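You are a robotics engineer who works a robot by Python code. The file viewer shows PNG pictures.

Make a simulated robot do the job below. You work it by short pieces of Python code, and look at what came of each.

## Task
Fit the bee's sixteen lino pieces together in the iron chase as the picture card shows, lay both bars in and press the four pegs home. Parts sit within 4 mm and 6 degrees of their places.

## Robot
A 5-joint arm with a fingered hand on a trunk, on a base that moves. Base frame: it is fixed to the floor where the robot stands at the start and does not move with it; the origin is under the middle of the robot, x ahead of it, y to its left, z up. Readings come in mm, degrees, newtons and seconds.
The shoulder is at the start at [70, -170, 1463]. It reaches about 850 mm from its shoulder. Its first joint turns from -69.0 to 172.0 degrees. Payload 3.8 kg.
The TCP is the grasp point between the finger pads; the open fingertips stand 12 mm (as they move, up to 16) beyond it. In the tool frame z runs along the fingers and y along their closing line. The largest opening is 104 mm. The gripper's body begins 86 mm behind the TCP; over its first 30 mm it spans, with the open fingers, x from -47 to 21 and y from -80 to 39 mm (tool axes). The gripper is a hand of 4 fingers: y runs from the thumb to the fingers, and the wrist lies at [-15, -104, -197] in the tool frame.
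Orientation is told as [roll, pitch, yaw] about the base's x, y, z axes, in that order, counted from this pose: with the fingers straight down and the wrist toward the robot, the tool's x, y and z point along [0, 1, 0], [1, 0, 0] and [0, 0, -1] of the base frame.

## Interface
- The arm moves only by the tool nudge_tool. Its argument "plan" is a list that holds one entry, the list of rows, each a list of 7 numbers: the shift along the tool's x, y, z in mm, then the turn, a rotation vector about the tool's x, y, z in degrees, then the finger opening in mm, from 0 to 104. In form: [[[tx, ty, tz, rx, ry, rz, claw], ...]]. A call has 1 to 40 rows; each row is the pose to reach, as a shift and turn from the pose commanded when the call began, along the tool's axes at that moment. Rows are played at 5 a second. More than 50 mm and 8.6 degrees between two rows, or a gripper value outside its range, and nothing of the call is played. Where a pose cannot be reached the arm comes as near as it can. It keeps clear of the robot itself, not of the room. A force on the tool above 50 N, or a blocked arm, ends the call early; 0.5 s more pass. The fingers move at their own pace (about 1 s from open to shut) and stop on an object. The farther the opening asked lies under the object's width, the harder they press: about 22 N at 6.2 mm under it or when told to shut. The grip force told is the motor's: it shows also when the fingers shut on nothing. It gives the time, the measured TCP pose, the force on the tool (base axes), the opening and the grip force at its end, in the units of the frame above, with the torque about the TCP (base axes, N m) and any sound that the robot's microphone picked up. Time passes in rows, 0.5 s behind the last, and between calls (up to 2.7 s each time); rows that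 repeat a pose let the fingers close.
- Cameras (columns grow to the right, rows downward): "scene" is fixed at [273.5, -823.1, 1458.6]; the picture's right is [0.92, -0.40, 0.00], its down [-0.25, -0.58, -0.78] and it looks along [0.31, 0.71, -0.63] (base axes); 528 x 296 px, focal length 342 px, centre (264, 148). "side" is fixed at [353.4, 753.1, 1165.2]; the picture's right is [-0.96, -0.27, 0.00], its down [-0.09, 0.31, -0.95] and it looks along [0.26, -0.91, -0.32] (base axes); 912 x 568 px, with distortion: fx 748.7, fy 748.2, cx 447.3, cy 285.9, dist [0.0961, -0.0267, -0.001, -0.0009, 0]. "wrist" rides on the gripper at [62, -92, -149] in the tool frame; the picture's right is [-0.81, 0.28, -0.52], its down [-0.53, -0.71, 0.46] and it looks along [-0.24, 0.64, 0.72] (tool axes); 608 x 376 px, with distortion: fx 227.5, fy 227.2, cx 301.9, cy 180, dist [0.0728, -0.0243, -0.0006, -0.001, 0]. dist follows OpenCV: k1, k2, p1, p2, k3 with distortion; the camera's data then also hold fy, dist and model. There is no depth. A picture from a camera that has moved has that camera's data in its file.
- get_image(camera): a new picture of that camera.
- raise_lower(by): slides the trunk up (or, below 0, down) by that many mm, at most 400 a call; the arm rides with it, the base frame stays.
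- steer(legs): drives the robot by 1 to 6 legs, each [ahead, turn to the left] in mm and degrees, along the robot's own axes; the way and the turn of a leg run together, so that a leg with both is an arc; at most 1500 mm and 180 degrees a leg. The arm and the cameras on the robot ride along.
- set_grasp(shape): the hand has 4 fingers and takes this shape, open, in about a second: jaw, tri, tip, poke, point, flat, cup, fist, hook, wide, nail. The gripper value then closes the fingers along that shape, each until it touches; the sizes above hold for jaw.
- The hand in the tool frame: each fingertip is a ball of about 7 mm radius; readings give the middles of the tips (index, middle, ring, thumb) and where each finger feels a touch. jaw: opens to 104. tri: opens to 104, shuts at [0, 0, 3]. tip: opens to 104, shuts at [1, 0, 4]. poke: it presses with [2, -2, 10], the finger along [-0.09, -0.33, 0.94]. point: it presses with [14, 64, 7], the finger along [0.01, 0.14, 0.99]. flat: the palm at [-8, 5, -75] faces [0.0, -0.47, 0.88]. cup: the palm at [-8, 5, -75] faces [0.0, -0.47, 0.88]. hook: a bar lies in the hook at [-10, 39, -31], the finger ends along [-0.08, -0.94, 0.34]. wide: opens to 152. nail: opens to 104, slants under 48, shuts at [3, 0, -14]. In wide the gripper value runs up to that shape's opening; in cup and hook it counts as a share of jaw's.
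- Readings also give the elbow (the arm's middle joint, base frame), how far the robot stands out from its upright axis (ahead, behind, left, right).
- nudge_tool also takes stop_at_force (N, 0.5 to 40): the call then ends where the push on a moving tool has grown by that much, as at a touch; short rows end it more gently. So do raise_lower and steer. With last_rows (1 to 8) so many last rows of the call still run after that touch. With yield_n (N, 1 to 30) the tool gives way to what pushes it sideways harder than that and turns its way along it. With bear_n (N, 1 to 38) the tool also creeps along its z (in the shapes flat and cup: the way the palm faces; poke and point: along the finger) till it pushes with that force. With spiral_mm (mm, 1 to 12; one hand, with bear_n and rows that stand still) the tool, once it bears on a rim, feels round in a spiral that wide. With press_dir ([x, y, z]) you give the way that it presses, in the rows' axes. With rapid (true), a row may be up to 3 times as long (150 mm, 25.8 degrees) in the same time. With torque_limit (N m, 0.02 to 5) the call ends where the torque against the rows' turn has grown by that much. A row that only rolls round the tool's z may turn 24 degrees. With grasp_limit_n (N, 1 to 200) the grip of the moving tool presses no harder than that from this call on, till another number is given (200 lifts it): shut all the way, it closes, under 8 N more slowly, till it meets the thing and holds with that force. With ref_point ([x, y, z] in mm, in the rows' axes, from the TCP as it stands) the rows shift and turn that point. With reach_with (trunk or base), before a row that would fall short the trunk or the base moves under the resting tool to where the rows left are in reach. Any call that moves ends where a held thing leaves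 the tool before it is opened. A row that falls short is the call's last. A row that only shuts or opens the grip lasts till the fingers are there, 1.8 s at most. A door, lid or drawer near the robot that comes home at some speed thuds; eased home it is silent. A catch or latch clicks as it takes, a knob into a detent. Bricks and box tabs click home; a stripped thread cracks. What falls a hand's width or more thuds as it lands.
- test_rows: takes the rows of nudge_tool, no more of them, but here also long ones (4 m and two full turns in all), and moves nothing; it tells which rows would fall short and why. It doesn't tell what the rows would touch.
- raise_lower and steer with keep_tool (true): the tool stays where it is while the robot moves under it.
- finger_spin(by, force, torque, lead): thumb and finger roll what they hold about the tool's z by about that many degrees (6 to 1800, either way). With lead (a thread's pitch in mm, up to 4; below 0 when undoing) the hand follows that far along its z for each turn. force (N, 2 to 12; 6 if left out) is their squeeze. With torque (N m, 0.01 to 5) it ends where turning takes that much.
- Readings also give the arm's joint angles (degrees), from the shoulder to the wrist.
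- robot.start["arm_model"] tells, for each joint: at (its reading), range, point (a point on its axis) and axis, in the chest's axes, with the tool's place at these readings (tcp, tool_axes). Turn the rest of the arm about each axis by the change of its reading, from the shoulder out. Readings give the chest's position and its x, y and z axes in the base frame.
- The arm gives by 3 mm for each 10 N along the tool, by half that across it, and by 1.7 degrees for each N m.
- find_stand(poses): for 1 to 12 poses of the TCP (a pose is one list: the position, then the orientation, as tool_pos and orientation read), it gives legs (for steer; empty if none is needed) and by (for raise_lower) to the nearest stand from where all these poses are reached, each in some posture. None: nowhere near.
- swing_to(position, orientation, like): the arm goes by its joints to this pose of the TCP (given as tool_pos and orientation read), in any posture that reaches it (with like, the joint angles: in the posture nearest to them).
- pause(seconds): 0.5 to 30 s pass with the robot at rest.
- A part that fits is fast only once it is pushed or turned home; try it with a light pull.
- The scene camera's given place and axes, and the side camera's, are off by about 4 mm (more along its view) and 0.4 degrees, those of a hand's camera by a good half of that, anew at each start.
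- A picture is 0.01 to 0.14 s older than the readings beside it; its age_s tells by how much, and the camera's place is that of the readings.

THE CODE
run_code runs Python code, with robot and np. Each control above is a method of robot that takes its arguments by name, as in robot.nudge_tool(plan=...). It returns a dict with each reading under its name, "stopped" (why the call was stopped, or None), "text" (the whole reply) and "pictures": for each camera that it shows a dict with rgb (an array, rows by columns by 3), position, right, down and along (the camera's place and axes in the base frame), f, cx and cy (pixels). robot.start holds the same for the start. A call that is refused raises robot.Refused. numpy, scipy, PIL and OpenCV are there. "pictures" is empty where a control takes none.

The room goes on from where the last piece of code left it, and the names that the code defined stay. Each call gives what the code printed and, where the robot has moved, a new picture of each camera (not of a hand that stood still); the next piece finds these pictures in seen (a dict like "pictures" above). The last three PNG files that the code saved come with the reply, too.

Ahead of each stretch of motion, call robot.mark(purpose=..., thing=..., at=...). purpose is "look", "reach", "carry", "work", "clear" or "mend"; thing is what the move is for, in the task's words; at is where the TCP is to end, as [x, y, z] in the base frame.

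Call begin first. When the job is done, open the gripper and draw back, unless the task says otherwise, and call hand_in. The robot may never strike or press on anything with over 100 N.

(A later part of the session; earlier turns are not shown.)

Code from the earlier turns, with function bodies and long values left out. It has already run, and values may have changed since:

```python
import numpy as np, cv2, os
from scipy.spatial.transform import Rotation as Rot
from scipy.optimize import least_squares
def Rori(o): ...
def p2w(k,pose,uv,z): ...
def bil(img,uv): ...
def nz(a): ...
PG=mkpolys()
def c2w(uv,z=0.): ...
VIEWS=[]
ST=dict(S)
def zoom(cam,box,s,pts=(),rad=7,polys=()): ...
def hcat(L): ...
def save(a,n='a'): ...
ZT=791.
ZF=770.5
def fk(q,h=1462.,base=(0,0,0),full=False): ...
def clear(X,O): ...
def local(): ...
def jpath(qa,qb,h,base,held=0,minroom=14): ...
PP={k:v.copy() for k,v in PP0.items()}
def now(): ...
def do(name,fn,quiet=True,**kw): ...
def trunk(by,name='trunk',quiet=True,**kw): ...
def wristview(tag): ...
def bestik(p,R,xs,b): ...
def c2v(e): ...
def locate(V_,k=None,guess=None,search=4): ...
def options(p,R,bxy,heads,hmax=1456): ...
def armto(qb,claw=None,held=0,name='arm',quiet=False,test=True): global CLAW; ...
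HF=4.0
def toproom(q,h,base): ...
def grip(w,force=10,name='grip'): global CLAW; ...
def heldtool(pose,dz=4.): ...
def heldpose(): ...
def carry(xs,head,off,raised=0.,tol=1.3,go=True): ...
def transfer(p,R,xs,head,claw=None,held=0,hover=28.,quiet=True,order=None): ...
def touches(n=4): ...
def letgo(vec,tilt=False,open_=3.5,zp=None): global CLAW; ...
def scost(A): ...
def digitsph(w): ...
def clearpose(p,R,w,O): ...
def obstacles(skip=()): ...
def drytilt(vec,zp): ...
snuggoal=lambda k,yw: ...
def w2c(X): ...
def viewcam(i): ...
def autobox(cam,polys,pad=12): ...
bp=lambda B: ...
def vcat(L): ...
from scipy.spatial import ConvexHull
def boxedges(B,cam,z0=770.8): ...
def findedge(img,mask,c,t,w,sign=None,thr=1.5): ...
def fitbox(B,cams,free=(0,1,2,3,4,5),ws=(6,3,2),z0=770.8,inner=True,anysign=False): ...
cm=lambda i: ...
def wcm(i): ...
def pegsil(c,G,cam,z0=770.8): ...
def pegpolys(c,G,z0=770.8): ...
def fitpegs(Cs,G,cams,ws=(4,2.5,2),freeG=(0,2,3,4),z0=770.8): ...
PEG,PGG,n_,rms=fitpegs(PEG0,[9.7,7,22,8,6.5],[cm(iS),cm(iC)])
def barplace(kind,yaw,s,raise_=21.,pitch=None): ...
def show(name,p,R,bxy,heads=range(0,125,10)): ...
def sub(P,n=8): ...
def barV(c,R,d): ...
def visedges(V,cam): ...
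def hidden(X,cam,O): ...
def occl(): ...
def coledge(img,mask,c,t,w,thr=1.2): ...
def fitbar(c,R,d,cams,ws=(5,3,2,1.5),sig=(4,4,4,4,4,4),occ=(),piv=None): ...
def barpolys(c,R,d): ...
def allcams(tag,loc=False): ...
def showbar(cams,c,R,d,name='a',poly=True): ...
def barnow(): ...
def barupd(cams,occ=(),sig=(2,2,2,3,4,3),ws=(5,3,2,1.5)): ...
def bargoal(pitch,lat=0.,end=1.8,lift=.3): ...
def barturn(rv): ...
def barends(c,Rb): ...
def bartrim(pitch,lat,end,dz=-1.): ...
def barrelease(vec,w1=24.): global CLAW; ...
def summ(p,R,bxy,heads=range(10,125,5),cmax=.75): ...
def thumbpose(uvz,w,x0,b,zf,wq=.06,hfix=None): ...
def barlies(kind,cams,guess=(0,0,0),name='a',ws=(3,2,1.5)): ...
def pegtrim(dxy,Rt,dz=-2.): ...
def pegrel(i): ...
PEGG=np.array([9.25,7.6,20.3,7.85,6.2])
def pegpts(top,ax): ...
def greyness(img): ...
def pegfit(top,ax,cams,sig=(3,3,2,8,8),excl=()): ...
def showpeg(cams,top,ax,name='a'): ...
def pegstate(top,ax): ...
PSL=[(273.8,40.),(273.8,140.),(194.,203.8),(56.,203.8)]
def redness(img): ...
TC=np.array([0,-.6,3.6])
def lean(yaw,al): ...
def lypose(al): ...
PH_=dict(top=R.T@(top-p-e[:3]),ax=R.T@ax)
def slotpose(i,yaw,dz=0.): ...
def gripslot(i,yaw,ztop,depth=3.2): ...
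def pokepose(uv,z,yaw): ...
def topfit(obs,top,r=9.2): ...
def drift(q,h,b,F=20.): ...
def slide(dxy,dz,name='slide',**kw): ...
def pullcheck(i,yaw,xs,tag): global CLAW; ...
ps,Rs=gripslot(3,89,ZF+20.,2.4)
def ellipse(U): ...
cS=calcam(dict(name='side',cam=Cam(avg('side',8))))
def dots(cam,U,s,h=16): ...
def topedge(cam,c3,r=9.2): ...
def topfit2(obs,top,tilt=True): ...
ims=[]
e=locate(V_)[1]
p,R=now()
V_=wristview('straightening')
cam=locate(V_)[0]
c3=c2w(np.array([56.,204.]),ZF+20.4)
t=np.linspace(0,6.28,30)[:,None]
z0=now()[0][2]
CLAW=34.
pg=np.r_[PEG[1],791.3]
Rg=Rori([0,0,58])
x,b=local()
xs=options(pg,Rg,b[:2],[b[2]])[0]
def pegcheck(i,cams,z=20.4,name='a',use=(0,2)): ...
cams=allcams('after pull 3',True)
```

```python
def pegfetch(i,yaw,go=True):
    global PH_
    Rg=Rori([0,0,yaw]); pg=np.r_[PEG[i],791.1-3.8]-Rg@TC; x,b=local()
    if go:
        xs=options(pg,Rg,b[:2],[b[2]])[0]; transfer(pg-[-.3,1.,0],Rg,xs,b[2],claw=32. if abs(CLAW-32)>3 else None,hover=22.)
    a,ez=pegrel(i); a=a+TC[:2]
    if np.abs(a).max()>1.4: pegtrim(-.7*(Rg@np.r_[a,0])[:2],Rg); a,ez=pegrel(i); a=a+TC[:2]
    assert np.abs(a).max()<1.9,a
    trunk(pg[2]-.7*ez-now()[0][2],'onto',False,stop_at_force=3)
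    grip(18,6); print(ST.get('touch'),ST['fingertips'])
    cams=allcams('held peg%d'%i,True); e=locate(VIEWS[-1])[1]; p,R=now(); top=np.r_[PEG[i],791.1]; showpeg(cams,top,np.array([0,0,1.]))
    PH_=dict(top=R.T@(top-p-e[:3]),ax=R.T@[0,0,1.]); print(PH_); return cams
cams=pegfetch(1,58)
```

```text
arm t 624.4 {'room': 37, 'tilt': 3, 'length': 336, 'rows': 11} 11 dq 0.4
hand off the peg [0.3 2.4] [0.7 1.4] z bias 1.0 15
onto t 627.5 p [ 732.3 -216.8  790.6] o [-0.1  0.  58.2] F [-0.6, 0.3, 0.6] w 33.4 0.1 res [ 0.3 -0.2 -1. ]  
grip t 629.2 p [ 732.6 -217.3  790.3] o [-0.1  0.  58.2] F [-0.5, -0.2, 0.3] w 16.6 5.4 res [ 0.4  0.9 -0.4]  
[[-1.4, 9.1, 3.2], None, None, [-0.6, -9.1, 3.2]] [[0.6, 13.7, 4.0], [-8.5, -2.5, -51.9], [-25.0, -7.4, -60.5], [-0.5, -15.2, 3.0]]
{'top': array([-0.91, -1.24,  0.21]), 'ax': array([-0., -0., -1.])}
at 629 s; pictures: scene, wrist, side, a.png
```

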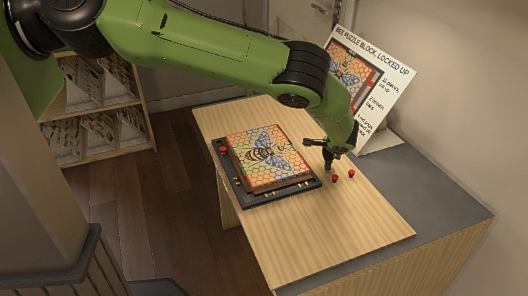

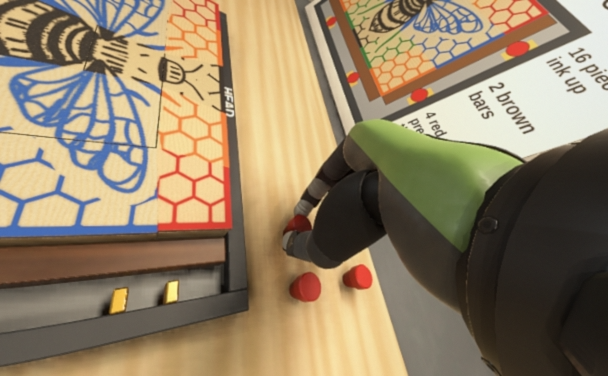

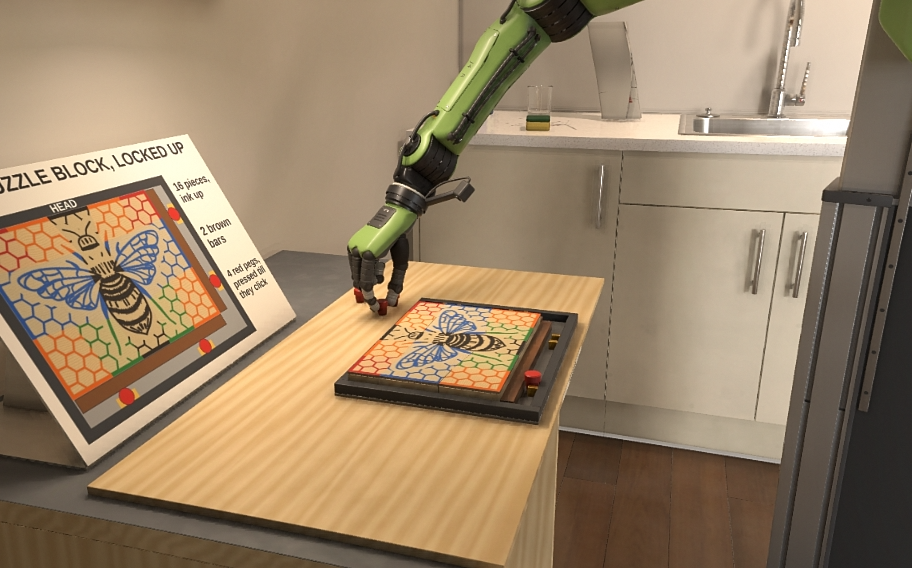

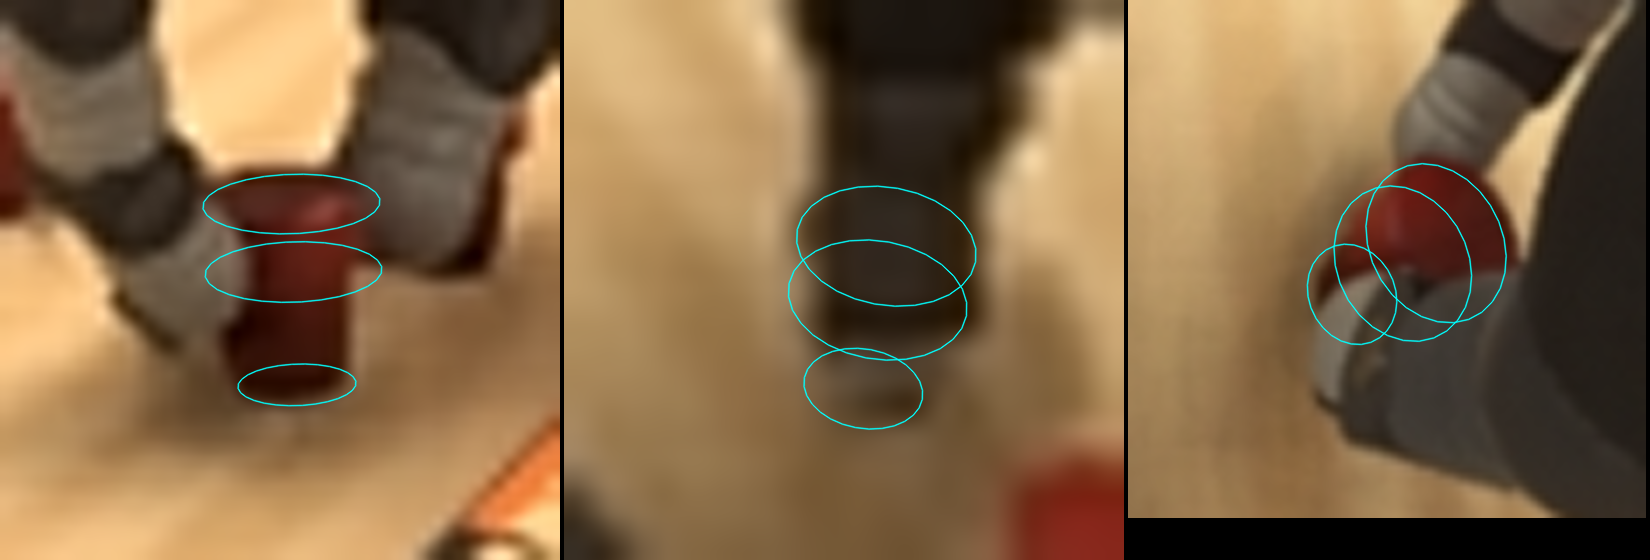

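```python
def heldshift(iA,V_):
    """change of the red outline in the hand camera since the pinch"""
    out=[]
    for im in(VIEWS[iA]['cam'].img,V_['cam'].img):
        rd=redness(im[208:234,280:314]); g=np.mgrid[208:234,280:314]; out.append(np.r_[(g[1]*rd).sum()/rd.sum(),(g[0]*rd).sum()/rd.sum(),rd.sum()])
    return (out[1]-out[0]).round(1)
def pegcarry(i,yaw,iA,tag,bias=(.3,.7)):
    global XS
    ps,Rs=slotpose(i,yaw,6.); x,b=local(); xs=options(ps,Rs,b[:2],[b[2]])[0]; xs=bestik(ps-np.r_[bias,0],Rs,xs,b); XS=xs
    robot.mark(purpose='carry',thing='the %s red peg'%tag,at=ps.round().tolist())
    for hT in np.arange(max(x[5]+45,xs[5]+25),1486,5):
        Q,info=jpath(x[:5],xs[:5],hT,b,0); zs=[fk(q,hT,b)[0][2] for q in Q]
        if min(zs)>828 and info['room']>12: break
    print(hT-x[5],info,np.round(zs)); trunk(hT-x[5],'up',True)
    d=heldshift(iA,wristview('lifted peg')); print('outline moved',d,ST.get('touch')); assert np.abs(d[:2]).max()<1.6 and ST.get('touch')
    armto(xs[:5],None,0); trunk(ps[2]+10-now()[0][2],'down',True)
    cams=allcams('over slot%d'%i,True); print('outline moved',heldshift(iA,VIEWS[-1]),ST.get('touch')); e=locate(VIEWS[-1])[1]; p,R=now(); top,ax=p+e[:3]+R@PH_['top'],R@PH_['ax']; print(e.round(1),pegstate(top,ax)); showpeg(cams,top,ax); return cams,top,ax
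PH_['top']=np.array([-1.4,-.9,.1]); iA=len(VIEWS)-1
cams,top,ax=pegcarry(2,85,iA,'second')
```

```text
77.17439093267967 {'room': 17, 'tilt': 2, 'length': 271, 'rows': 10} [865. 860. 852. 845. 839. 834. 830. 829. 830. 831.]
outline moved [ -0.8  -0.7 -34.5] [[-0.9, 10.4, 3.0], None, None, [-1.6, -9.2, 3.4]]
arm t 633.2 {'room': 16, 'tilt': 2, 'length': 270, 'rows': 10} 10 dq 0.7
outline moved [-0.5 -0.2 -0.8] [[-0.7, 9.4, 4.2], None, None, [-1.0, -9.3, 3.1]]
[ 0.6  1.1  0.1  0.  -0.  -0. ] ('top', array([192.3, 203.1,  36.2]), 'foot', array([192.3, 203.3,  15.9]))
at 634 s; pictures: scene, wrist, side, a.png
```

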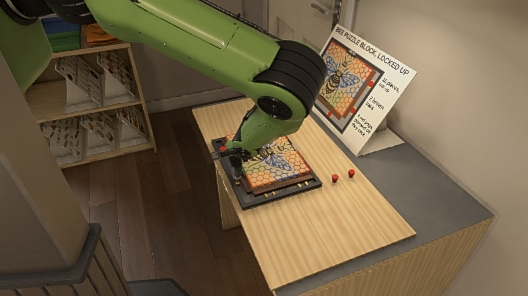

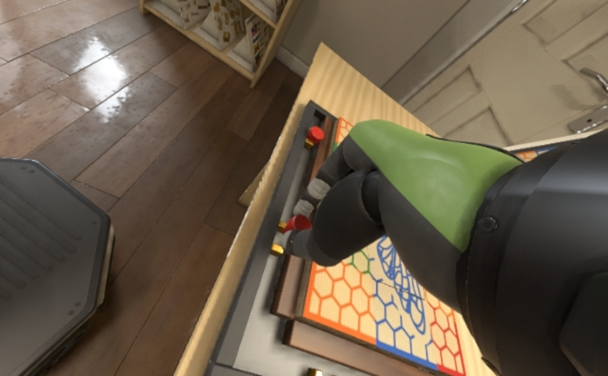

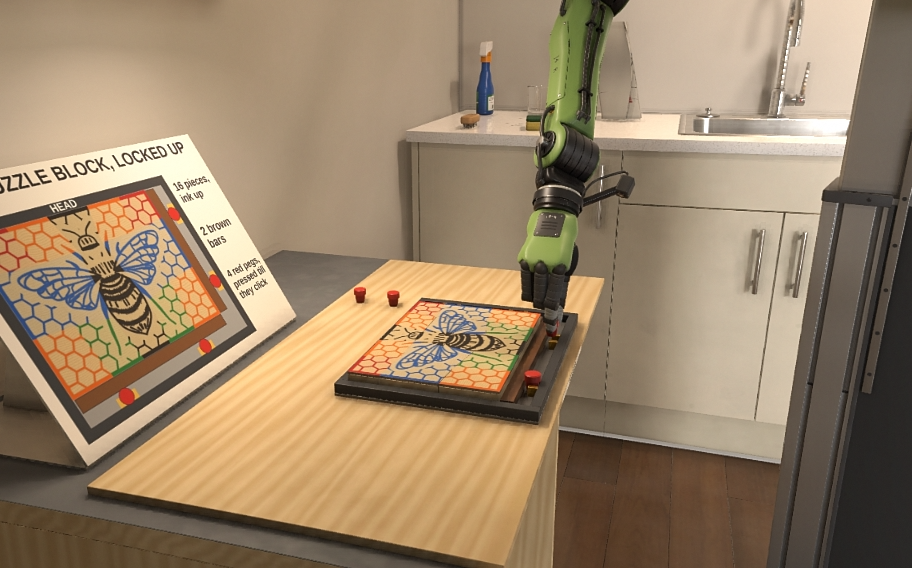

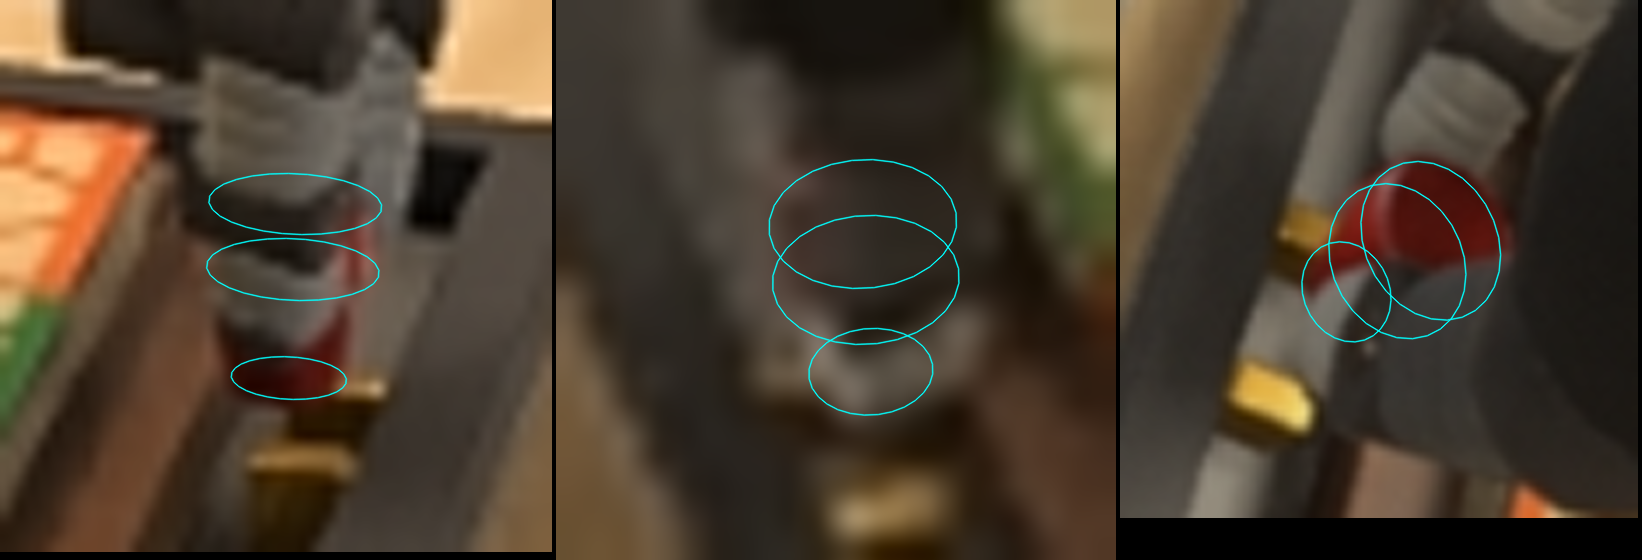

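```python
def peginsert(i,tag,w1=30.,force=4):
    global CLAW
    robot.mark(purpose='work',thing='set the %s peg between its guides'%tag,at=(now()[0]-[0,0,10]).round().tolist())
    z0=now()[0][2]; e=locate(wristview('before insert'))[1]; p,R=now(); foot=(p+e[:3]+R@PH_['top'])[2]-PEGG[2]-ZF
    trunk(-(foot-3.),'insert',False,stop_at_force=force); print('went down',round(z0-now()[0][2],1),'of',round(foot,1)); assert foot-(z0-now()[0][2])<8.6
    robot.mark(purpose='clear',thing='let go of the peg',at=now()[0].round().tolist())
    do('release',robot.nudge_tool,False,plan=[[[0,0,0,0,0,0,c_] for c_ in(20,24,w1)]]); CLAW=w1
pegtrim(c2v((1.6,1.2))[:2],now()[1],-1.)
cams=allcams('over slot2',True); e=locate(VIEWS[-1])[1]; p,R=now(); top,ax=p+e[:3]+R@PH_['top'],R@PH_['ax']; print(e.round(1),pegstate(top,ax)); assert np.abs(w2c(top)-[194.2,204.3]).max()<1.5
peginsert(2,'second',32.)
cams=allcams('left in slot2',True); showpeg(cams,c2w(np.array(PSL[2]),ZF+26.5),np.array([0,0,1.]))
```

```text
[ 0.4  0.8  0.5  0.  -0.   0. ] ('top', array([194.6, 204.6,  35.6]), 'foot', array([194.5, 204.7,  15.3]))
insert t 636.2 p [ 470.8 -161.8  801.1] o [ 0.3  0.  85. ] F [-0.8, 0.0, 0.2] w 14.3 6.2 res [ 0.1 -0.1  0.3] STOP the force on the tool changed by as much as was asked; the commanded pose is now the measured one 
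went down 8.8 of 15.3
release t 638.1 p [ 471.  -162.2  800.9] o [ 0.2 -0.  84.9] F [0.0, 0.2, -0.4] w 32.1 0.0 res [0.1 0.5 0.6]
at 638 s; pictures: scene, wrist, side, a.png
```

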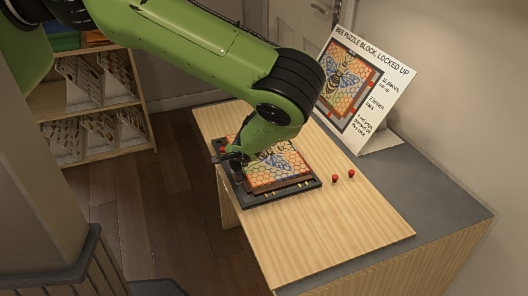

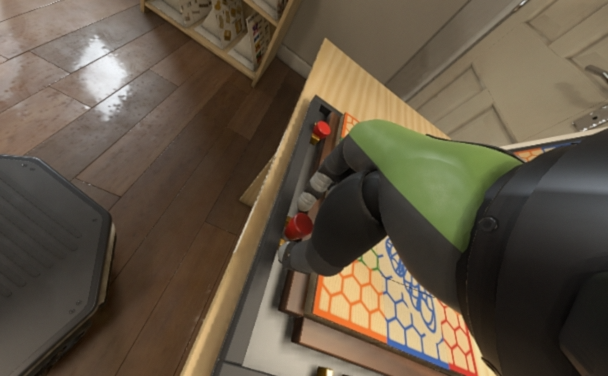

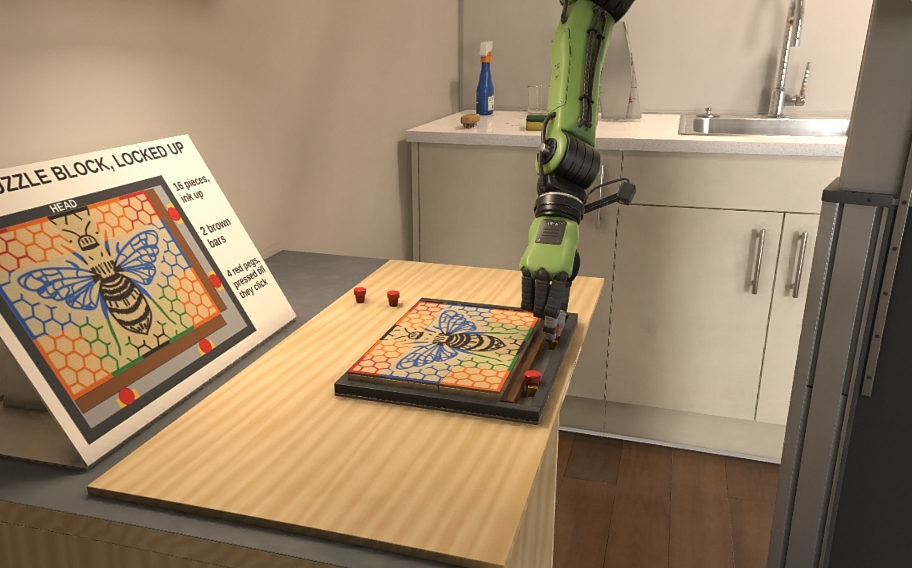

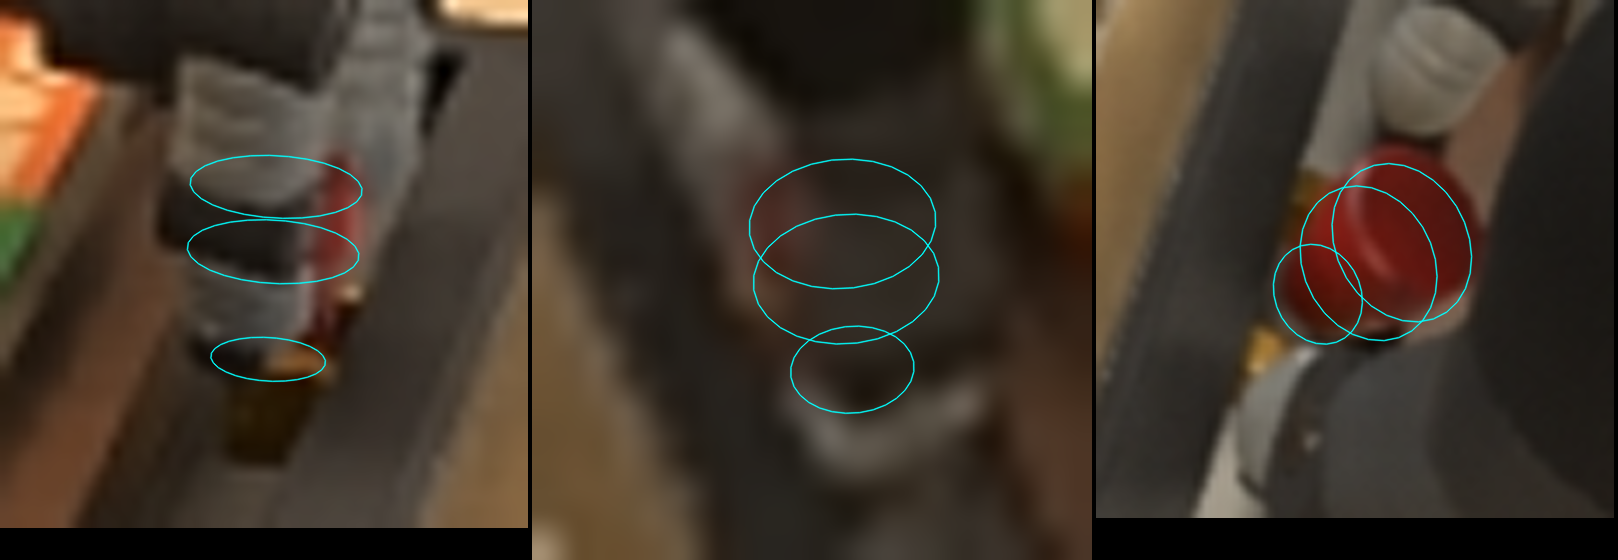

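```python
Rg=Rori([0,0,58]); pg=np.r_[PEG[2],790.9]; x,b=local(); xs=options(pg,Rg,b[:2],[b[2]])[0]
robot.mark(purpose='reach',thing='the third red peg',at=pg.round().tolist())
trunk(max(xs[5]+848-pg[2]-x[5],848-now()[0][2]),'up',False)
cams=allcams('slot2 proud',True); tT,aT=pegcheck(2,cams,27.,'b'); print(np.degrees(np.arccos(aT[2])))
```

```text
up t 639.3 p [ 470.9 -162.8  847.7] o [ 0.3 -0.  84.9] F [-1.0, -0.2, 0.2] w 32.1 0.0 res [-0.1  0.2  0.1]  
slot 2 ('top', array([192.1, 203.3,  28.1]), 'foot', array([195.1, 203. ,   8.1])) [-8.4 -0.9 -0.2  0.1]
8.411376046122456
at 639 s; pictures: scene, wrist, side, b.png
```

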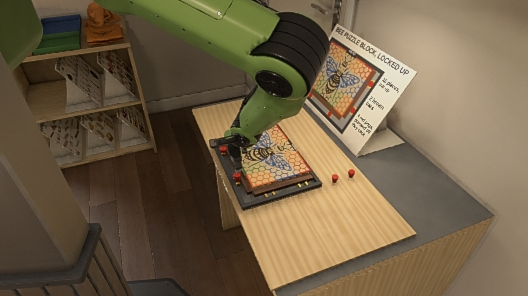

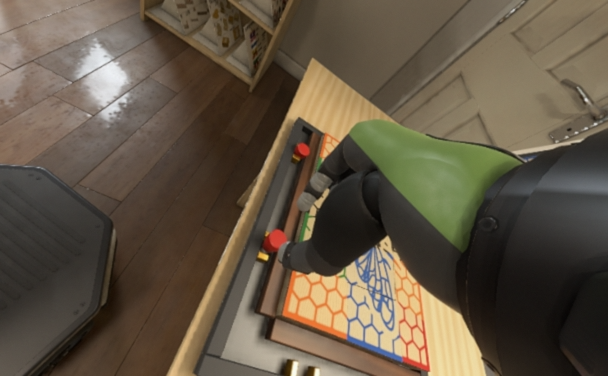

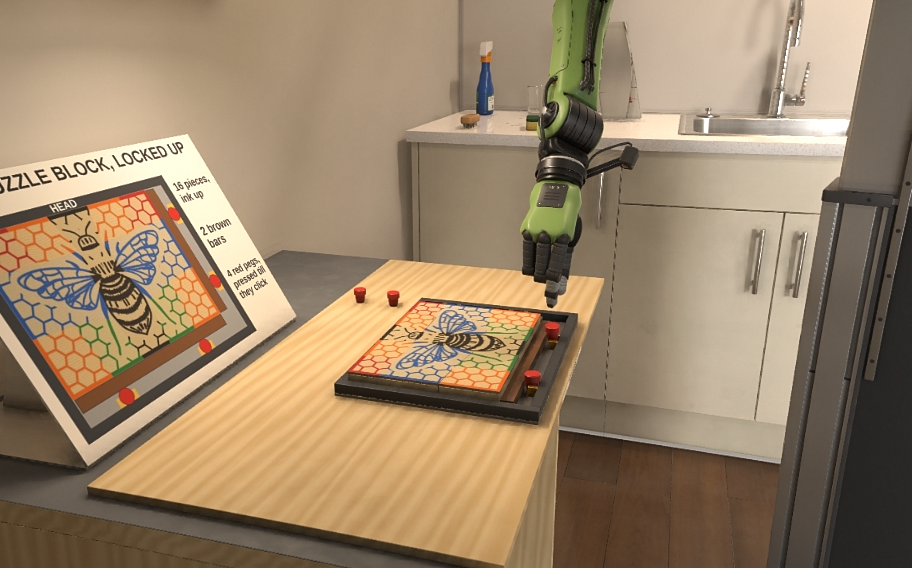

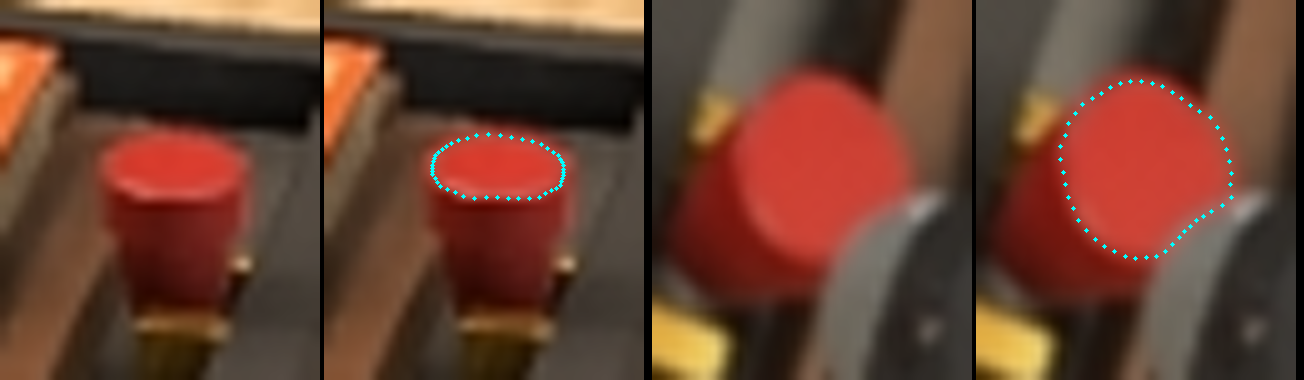

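```python
cams=pegfetch(2,55); iA=len(VIEWS)-1
```

```text
arm t 641.8 {'room': 28, 'tilt': 2, 'length': 282, 'rows': 10} 10 dq 0.1
hand off the peg [0.5 2.7] [0.7 1.9] z bias 1.1 14
hand off the peg [0.1 1.4] [0.2 0.5] z bias 1.1 15
onto t 645.8 p [ 732.7 -261.4  790.3] o [ 0.1  0.  55.1] F [0.0, 0.0, 0.2] w 32.1 0.1 res [ 0.6  0.1 -1.1]  
grip t 647.3 p [ 731.9 -260.6  789.9] o [ 0.1 -0.  55.2] F [0.2, 1.1, 0.4] w 15.3 6.1 res [-0.4  0.8 -1.1]  
[[-0.5, 8.6, 3.6], None, None, [-1.4, -9.5, 4.1]] [[0.8, 13.9, 3.8], [-8.0, -2.6, -52.0], [-24.9, -7.1, -61.3], [-0.3, -15.0, 2.6]]
{'top': array([-0.31, -0.54, -0.06]), 'ax': array([ 0.,  0., -1.])}
at 647 s; pictures: scene, wrist, side, a.png
```

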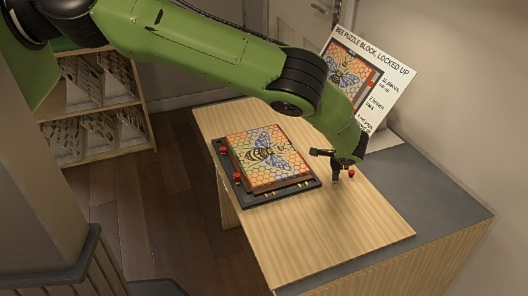

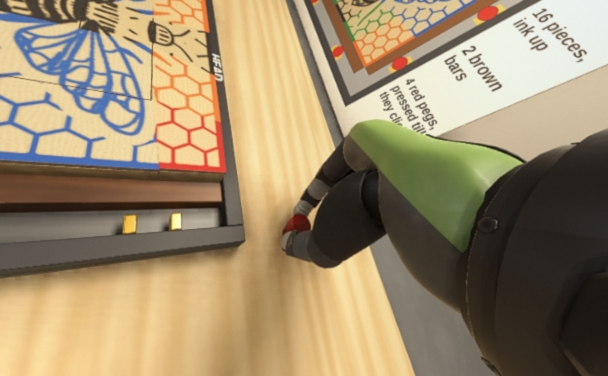

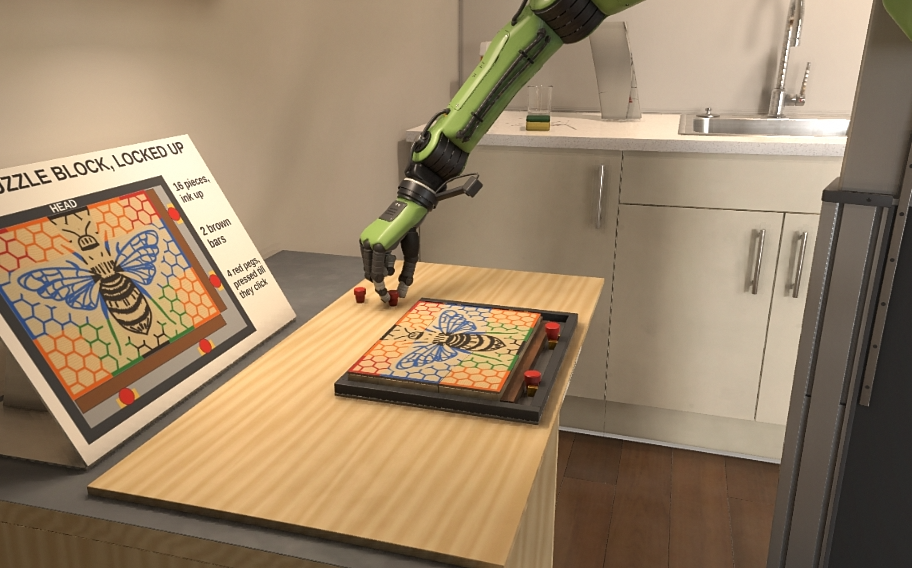

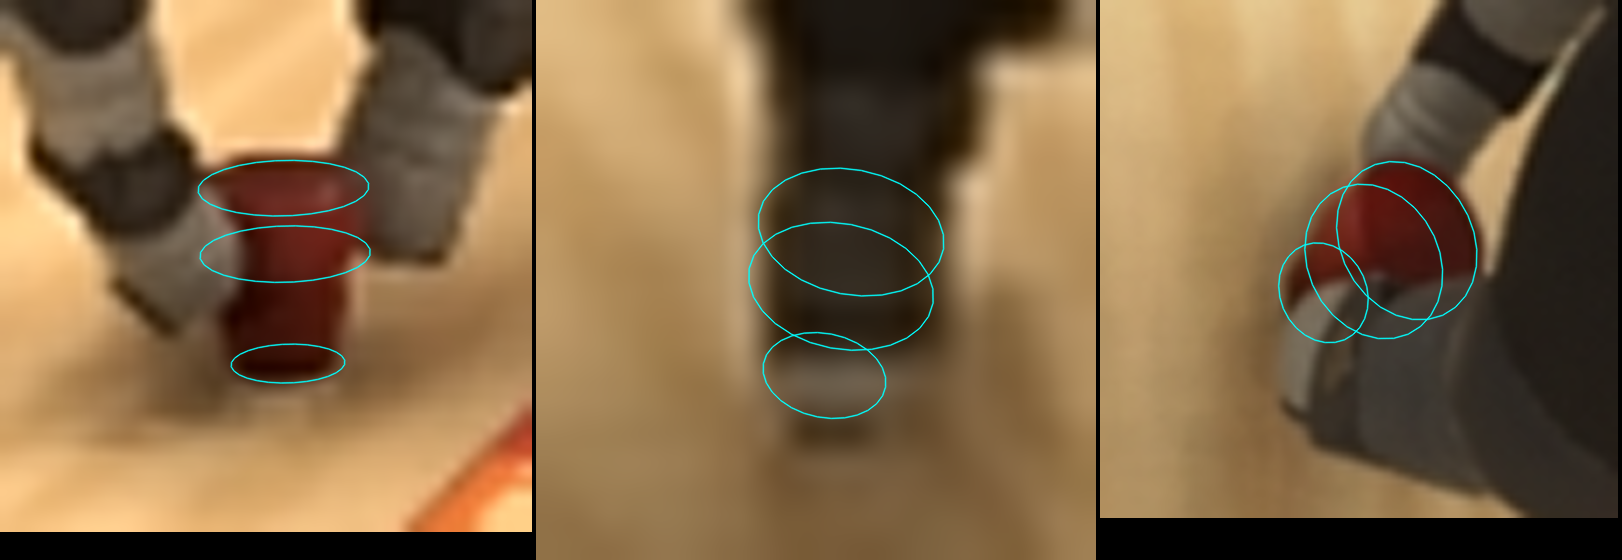

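```python
PSL=[(274.2,40.),(274.2,140.),(194.3,204.1),(56.3,204.1)]
PH_['top']=np.array([-.7,-.6,-.3])
cams,top,ax=pegcarry(1,55,iA,'third',bias=(.3,1.2))
```

```text
Traceback (most recent call last):
  File "code186", line 4, in <module>
    cams,top,ax=pegcarry(1,55,iA,'third',bias=(.3,1.2))
                ~~~~~~~~^^^^^^^^^^^^^^^^^^^^^^^^^^^^^^^
  File "code182", line 10, in pegcarry
    ps,Rs=slotpose(i,yaw,6.); x,b=local(); xs=options(ps,Rs,b[:2],[b[2]])[0]; xs=bestik(ps-np.r_[bias,0],Rs,xs,b); XS=xs
                                              ~~~~~~~~~~~~~~~~~~~~~~~~~~~^^^
IndexError: index 0 is out of bounds for axis 0 with size 0
at 647 s; pictures: none, as the robot has not moved
```

```python
x,b=local(); O=obstacles()
for i in(1,0):
  for yaw in(40,50,60,65,70,75,80,89):
    ps,Rs=slotpose(i,yaw,6.5); o=options(ps,Rs,b[:2],[b[2]]); T_=lambda w:np.array([[0,w/2+6.7,4],[0,w/2+16.7,-6],[0,-w/2-7.8,3.3]])
    print(i,yaw,o.round(1).tolist(),[drift(a[:5],a[5],b) for a in o],clear(ps+T_(27)@Rs.T,O))
```

```text
1 40 [] [] (np.float64(3.0), 'sbar')
1 50 [] [] (np.float64(2.3), 'obR')
1 60 [[-45.5, 41.8, 76.8, 2.3, 51.0, 1437.8, 72.1, 0.2]] [array([2.3, 1.9, 2.6])] (np.float64(0.4), 'obR')
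1 65 [[-49.0, 45.7, 80.3, 3.8, 51.2, 1418.9, 72.1, 0.2]] [array([2. , 2.1, 2.1])] (np.float64(-0.3), 'obR')
1 70 [[-51.9, 49.1, 82.4, 6.0, 50.8, 1403.9, 72.1, 0.2]] [array([1.7, 2.1, 1.7])] (np.float64(-1.0), 'obR')
1 75 [[-54.4, 52.4, 83.8, 8.4, 50.0, 1391.1, 72.1, 0.2]] [array([1.5, 2. , 1.3])] (np.float64(-1.4), 'obR')
1 80 [[-56.6, 55.4, 84.7, 11.0, 48.9, 1380.1, 72.1, 0.2]] [array([1.4, 1.9, 1.1])] (np.float64(-1.7), 'obR')
1 89 [[-60.0, 60.6, 85.6, 16.0, 46.4, 1362.9, 72.1, 0.2]] [array([1.2, 1.7, 0.8])] (np.float64(-1.9), 'obR')
0 40 [[-39.9, 48.2, 69.1, -4.5, 71.9, 1419.9, 72.1, 0.3]] [array([2.4, 1.4, 4.1])] (np.float64(3.0), 'sbar')
0 50 [[-45.2, 53.4, 71.8, 1.9, 70.2, 1395.4, 72.1, 0.2]] [array([2.5, 1.7, 3. ])] (np.float64(2.3), 'redR')
0 60 [[-49.1, 57.9, 72.3, 9.1, 67.3, 1375.9, 72.1, 0.1]] [array([2.4, 1.6, 2.2])] (np.float64(0.4), 'redR')
0 65 [[-50.8, 60.1, 72.2, 12.9, 65.6, 1366.8, 72.1, 0.2]] [array([2.4, 1.5, 2. ])] (np.float64(-0.4), 'redR')
0 70 [[-52.4, 62.2, 71.7, 16.9, 63.9, 1357.6, 72.1, 0.2]] [array([2.4, 1.4, 1.8])] (np.float64(-1.0), 'redR')
0 75 [[-53.9, 64.3, 71.4, 20.5, 62.0, 1348.8, 72.1, 0.2]] [array([2.4, 1.3, 1.7])] (np.float64(-1.4), 'redR')
0 80 [[-55.4, 66.4, 71.1, 24.1, 59.9, 1340.3, 72.1, 0.2]] [array([2.4, 1.2, 1.6])] (np.float64(-2.2), 'boR')
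0 89 [[-57.9, 70.1, 70.1, 30.7, 56.1, 1324.8, 72.1, 0.2]] [array([2.5, 0.9, 1.6])] (np.float64(-2.5), 'boR')
at 647 s; pictures: none, as the robot has not moved
```

```python
print(toproom(x[:5],1465,b)); assert toproom(x[:5],1465,b)>10
cams,top,ax=pegcarry(1,65,iA,'third',bias=(.3,1.2))
```

```text
105.66938529406525
143.39716796884613 {'room': 19, 'tilt': 1, 'length': 222, 'rows': 9} [927. 915. 901. 887. 873. 859. 846. 836. 831.]
outline moved [ -0.3  -0.1 -12.7] [[-0.1, 9.2, 3.6], None, None, [-1.2, -8.8, 2.7]]
arm t 651.9 {'room': 19, 'tilt': 1, 'length': 222, 'rows': 9} 9 dq 0.2
outline moved [-0.5  0.5 12.1] [[-0.2, 9.4, 4.1], None, None, [-1.1, -9.7, 3.1]]
[-0.3  0.8  0.9  0.   0.  -0. ] ('top', array([274.3, 140.8,  38.3]), 'foot', array([274.3, 140.8,  18. ]))
at 653 s; pictures: scene, wrist, side, a.png
```

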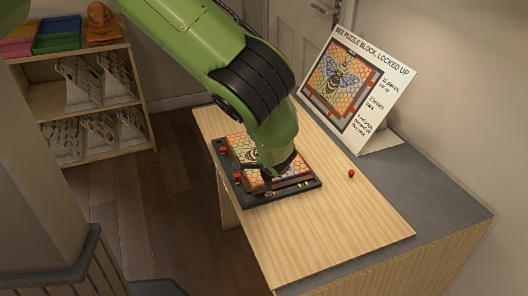

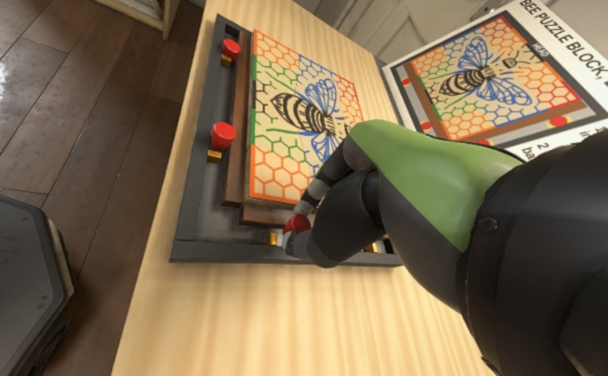

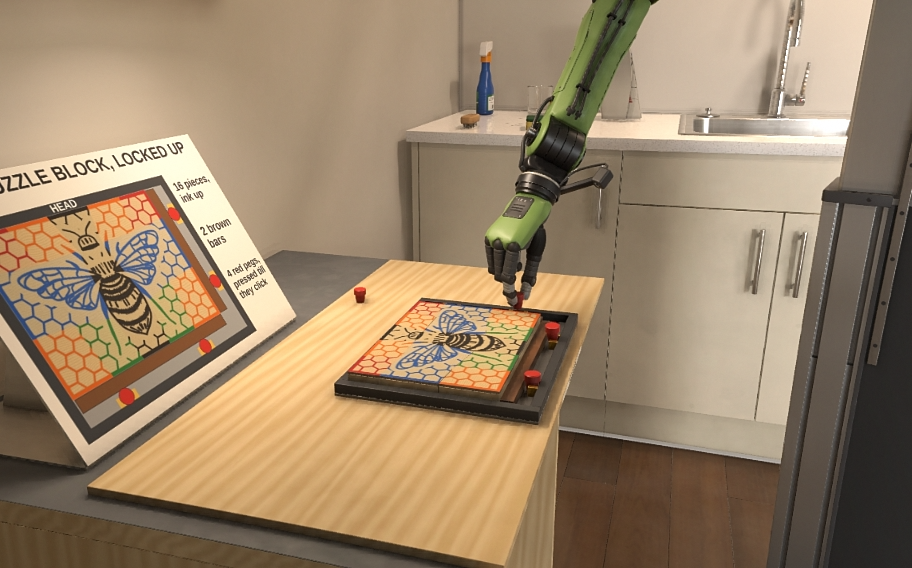

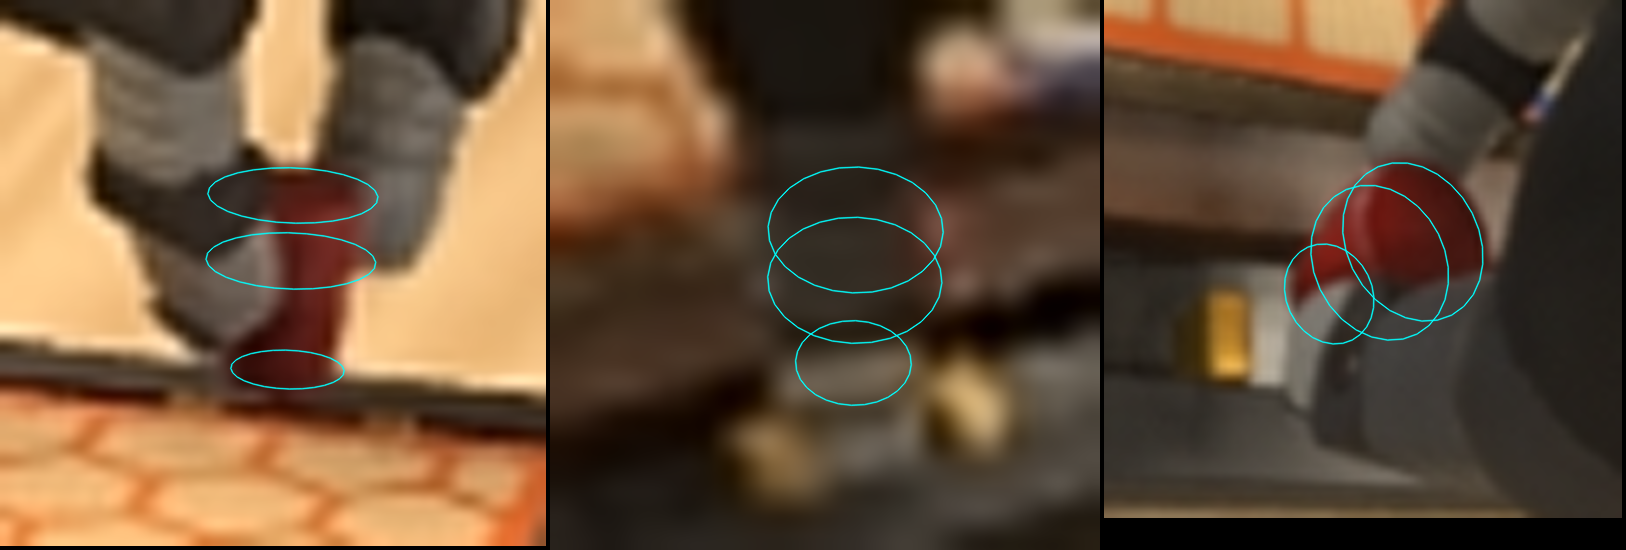

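```python
peginsert(1,'third',27.,5)
Rg=Rori([0,0,50]); pg=np.r_[PEG[3],790.9]
robot.mark(purpose='reach',thing='the fourth red peg',at=pg.round().tolist())
trunk(843-now()[0][2],'up',False)
cams=allcams('slot1 proud',True); tT,aT=pegcheck(1,cams,27.,'b'); print(np.degrees(np.arccos(aT[2]))); showpeg(cams,tT,aT)
```

```text
insert t 654.6 p [ 534.3 -242.2  799.3] o [ 0.1 -0.2 65.3] F [-0.8, -0.1, 2.0] w 14.3 6.5 res [-0.6 -1.7 -0.3] STOP the force on the tool changed by as much as was asked; the commanded pose is now the measured one 
went down 12.6 of 18.0
release t 656.5 p [ 534.6 -243.4  798.9] o [ 0.1 -0.2 65.3] F [-1.3, -3.2, 2.5] w 26.2 0.1 res [-0.3 -0.3  0.8]  
up t 657.7 p [ 535.5 -242.3  842.9] o [ 0.1 -0.3 65.2] F [-0.2, 0.4, -0.8] w 27.6 0.2 res [ 0.7 -0.1 -0.3]  
Traceback (most recent call last):
  File "code189", line 6, in <module>
    cams=allcams('slot1 proud',True); tT,aT=pegcheck(1,cams,27.,'b'); print(np.degrees(np.arccos(aT[2]))); showpeg(cams,tT,aT)
                                            ~~~~~~~~^^^^^^^^^^^^^^^^
  File "code180", line 10, in pegcheck
    tT,aT,rs=topfit2(obs,c3); obs=[(c_,topedge(c_,tT)) for c_ in cs_]; tT,aT,rs=topfit2(obs,tT); print('slot',i,pegstate(tT,aT),rs)
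             ~~~~~~~^^^^^^^^
  File "code178", line 14, in topfit2
    r_=least_squares(res,np.r_[top,0,0,np.zeros(len(obs))],loss='cauchy',f_scale=.25); x=r_.x
  File "code178", line 12, in res
    eq=ConvexHull(cam.proj(C)).equations; out.append((U@eq[:,:2].T+eq[:,2]).max(1)-x[5+j])
                                                      ~^~~~~~~~~~~
ValueError: matmul: Input operand 1 has a mismatch in its core dimension 0, with gufunc signature (n?,k),(k,m?)->(n?,m?) (size 2 is different from 0)
at 658 s; pictures: scene, wrist, side
```

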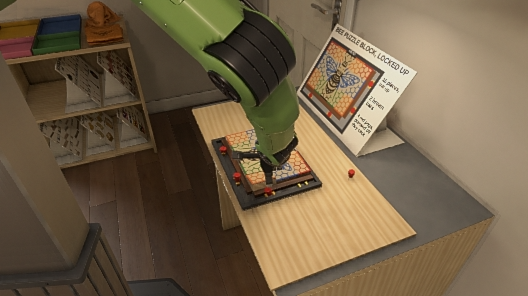

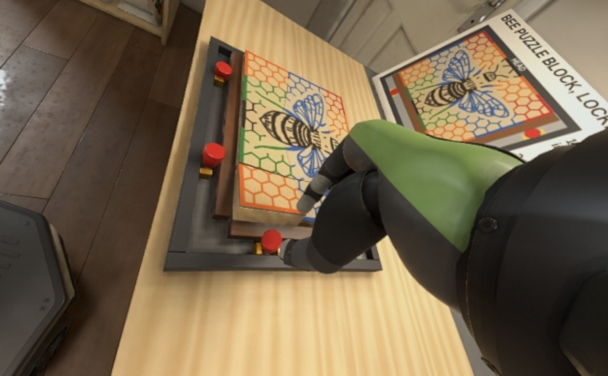

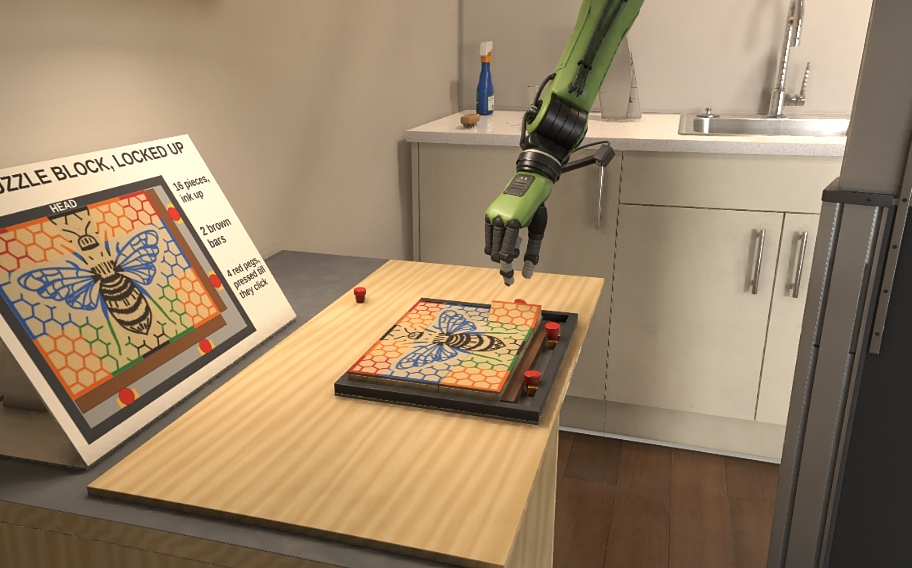

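```python
cS,cC,cW=[c_[0] for c_ in cams]; P=[p2w('obR',PP['obR'],PG['obR'],ZT+HF)]
save(zoom(cS,(470,280,580,350),12,polys=P),'a'); save(zoom(cW,(205,140,345,275),8,polys=P),'b'); save(zoom(cC,(228,160,300,212),14,polys=P),'c')
```

```text
at 658 s; pictures: a.png, b.png, c.png
```

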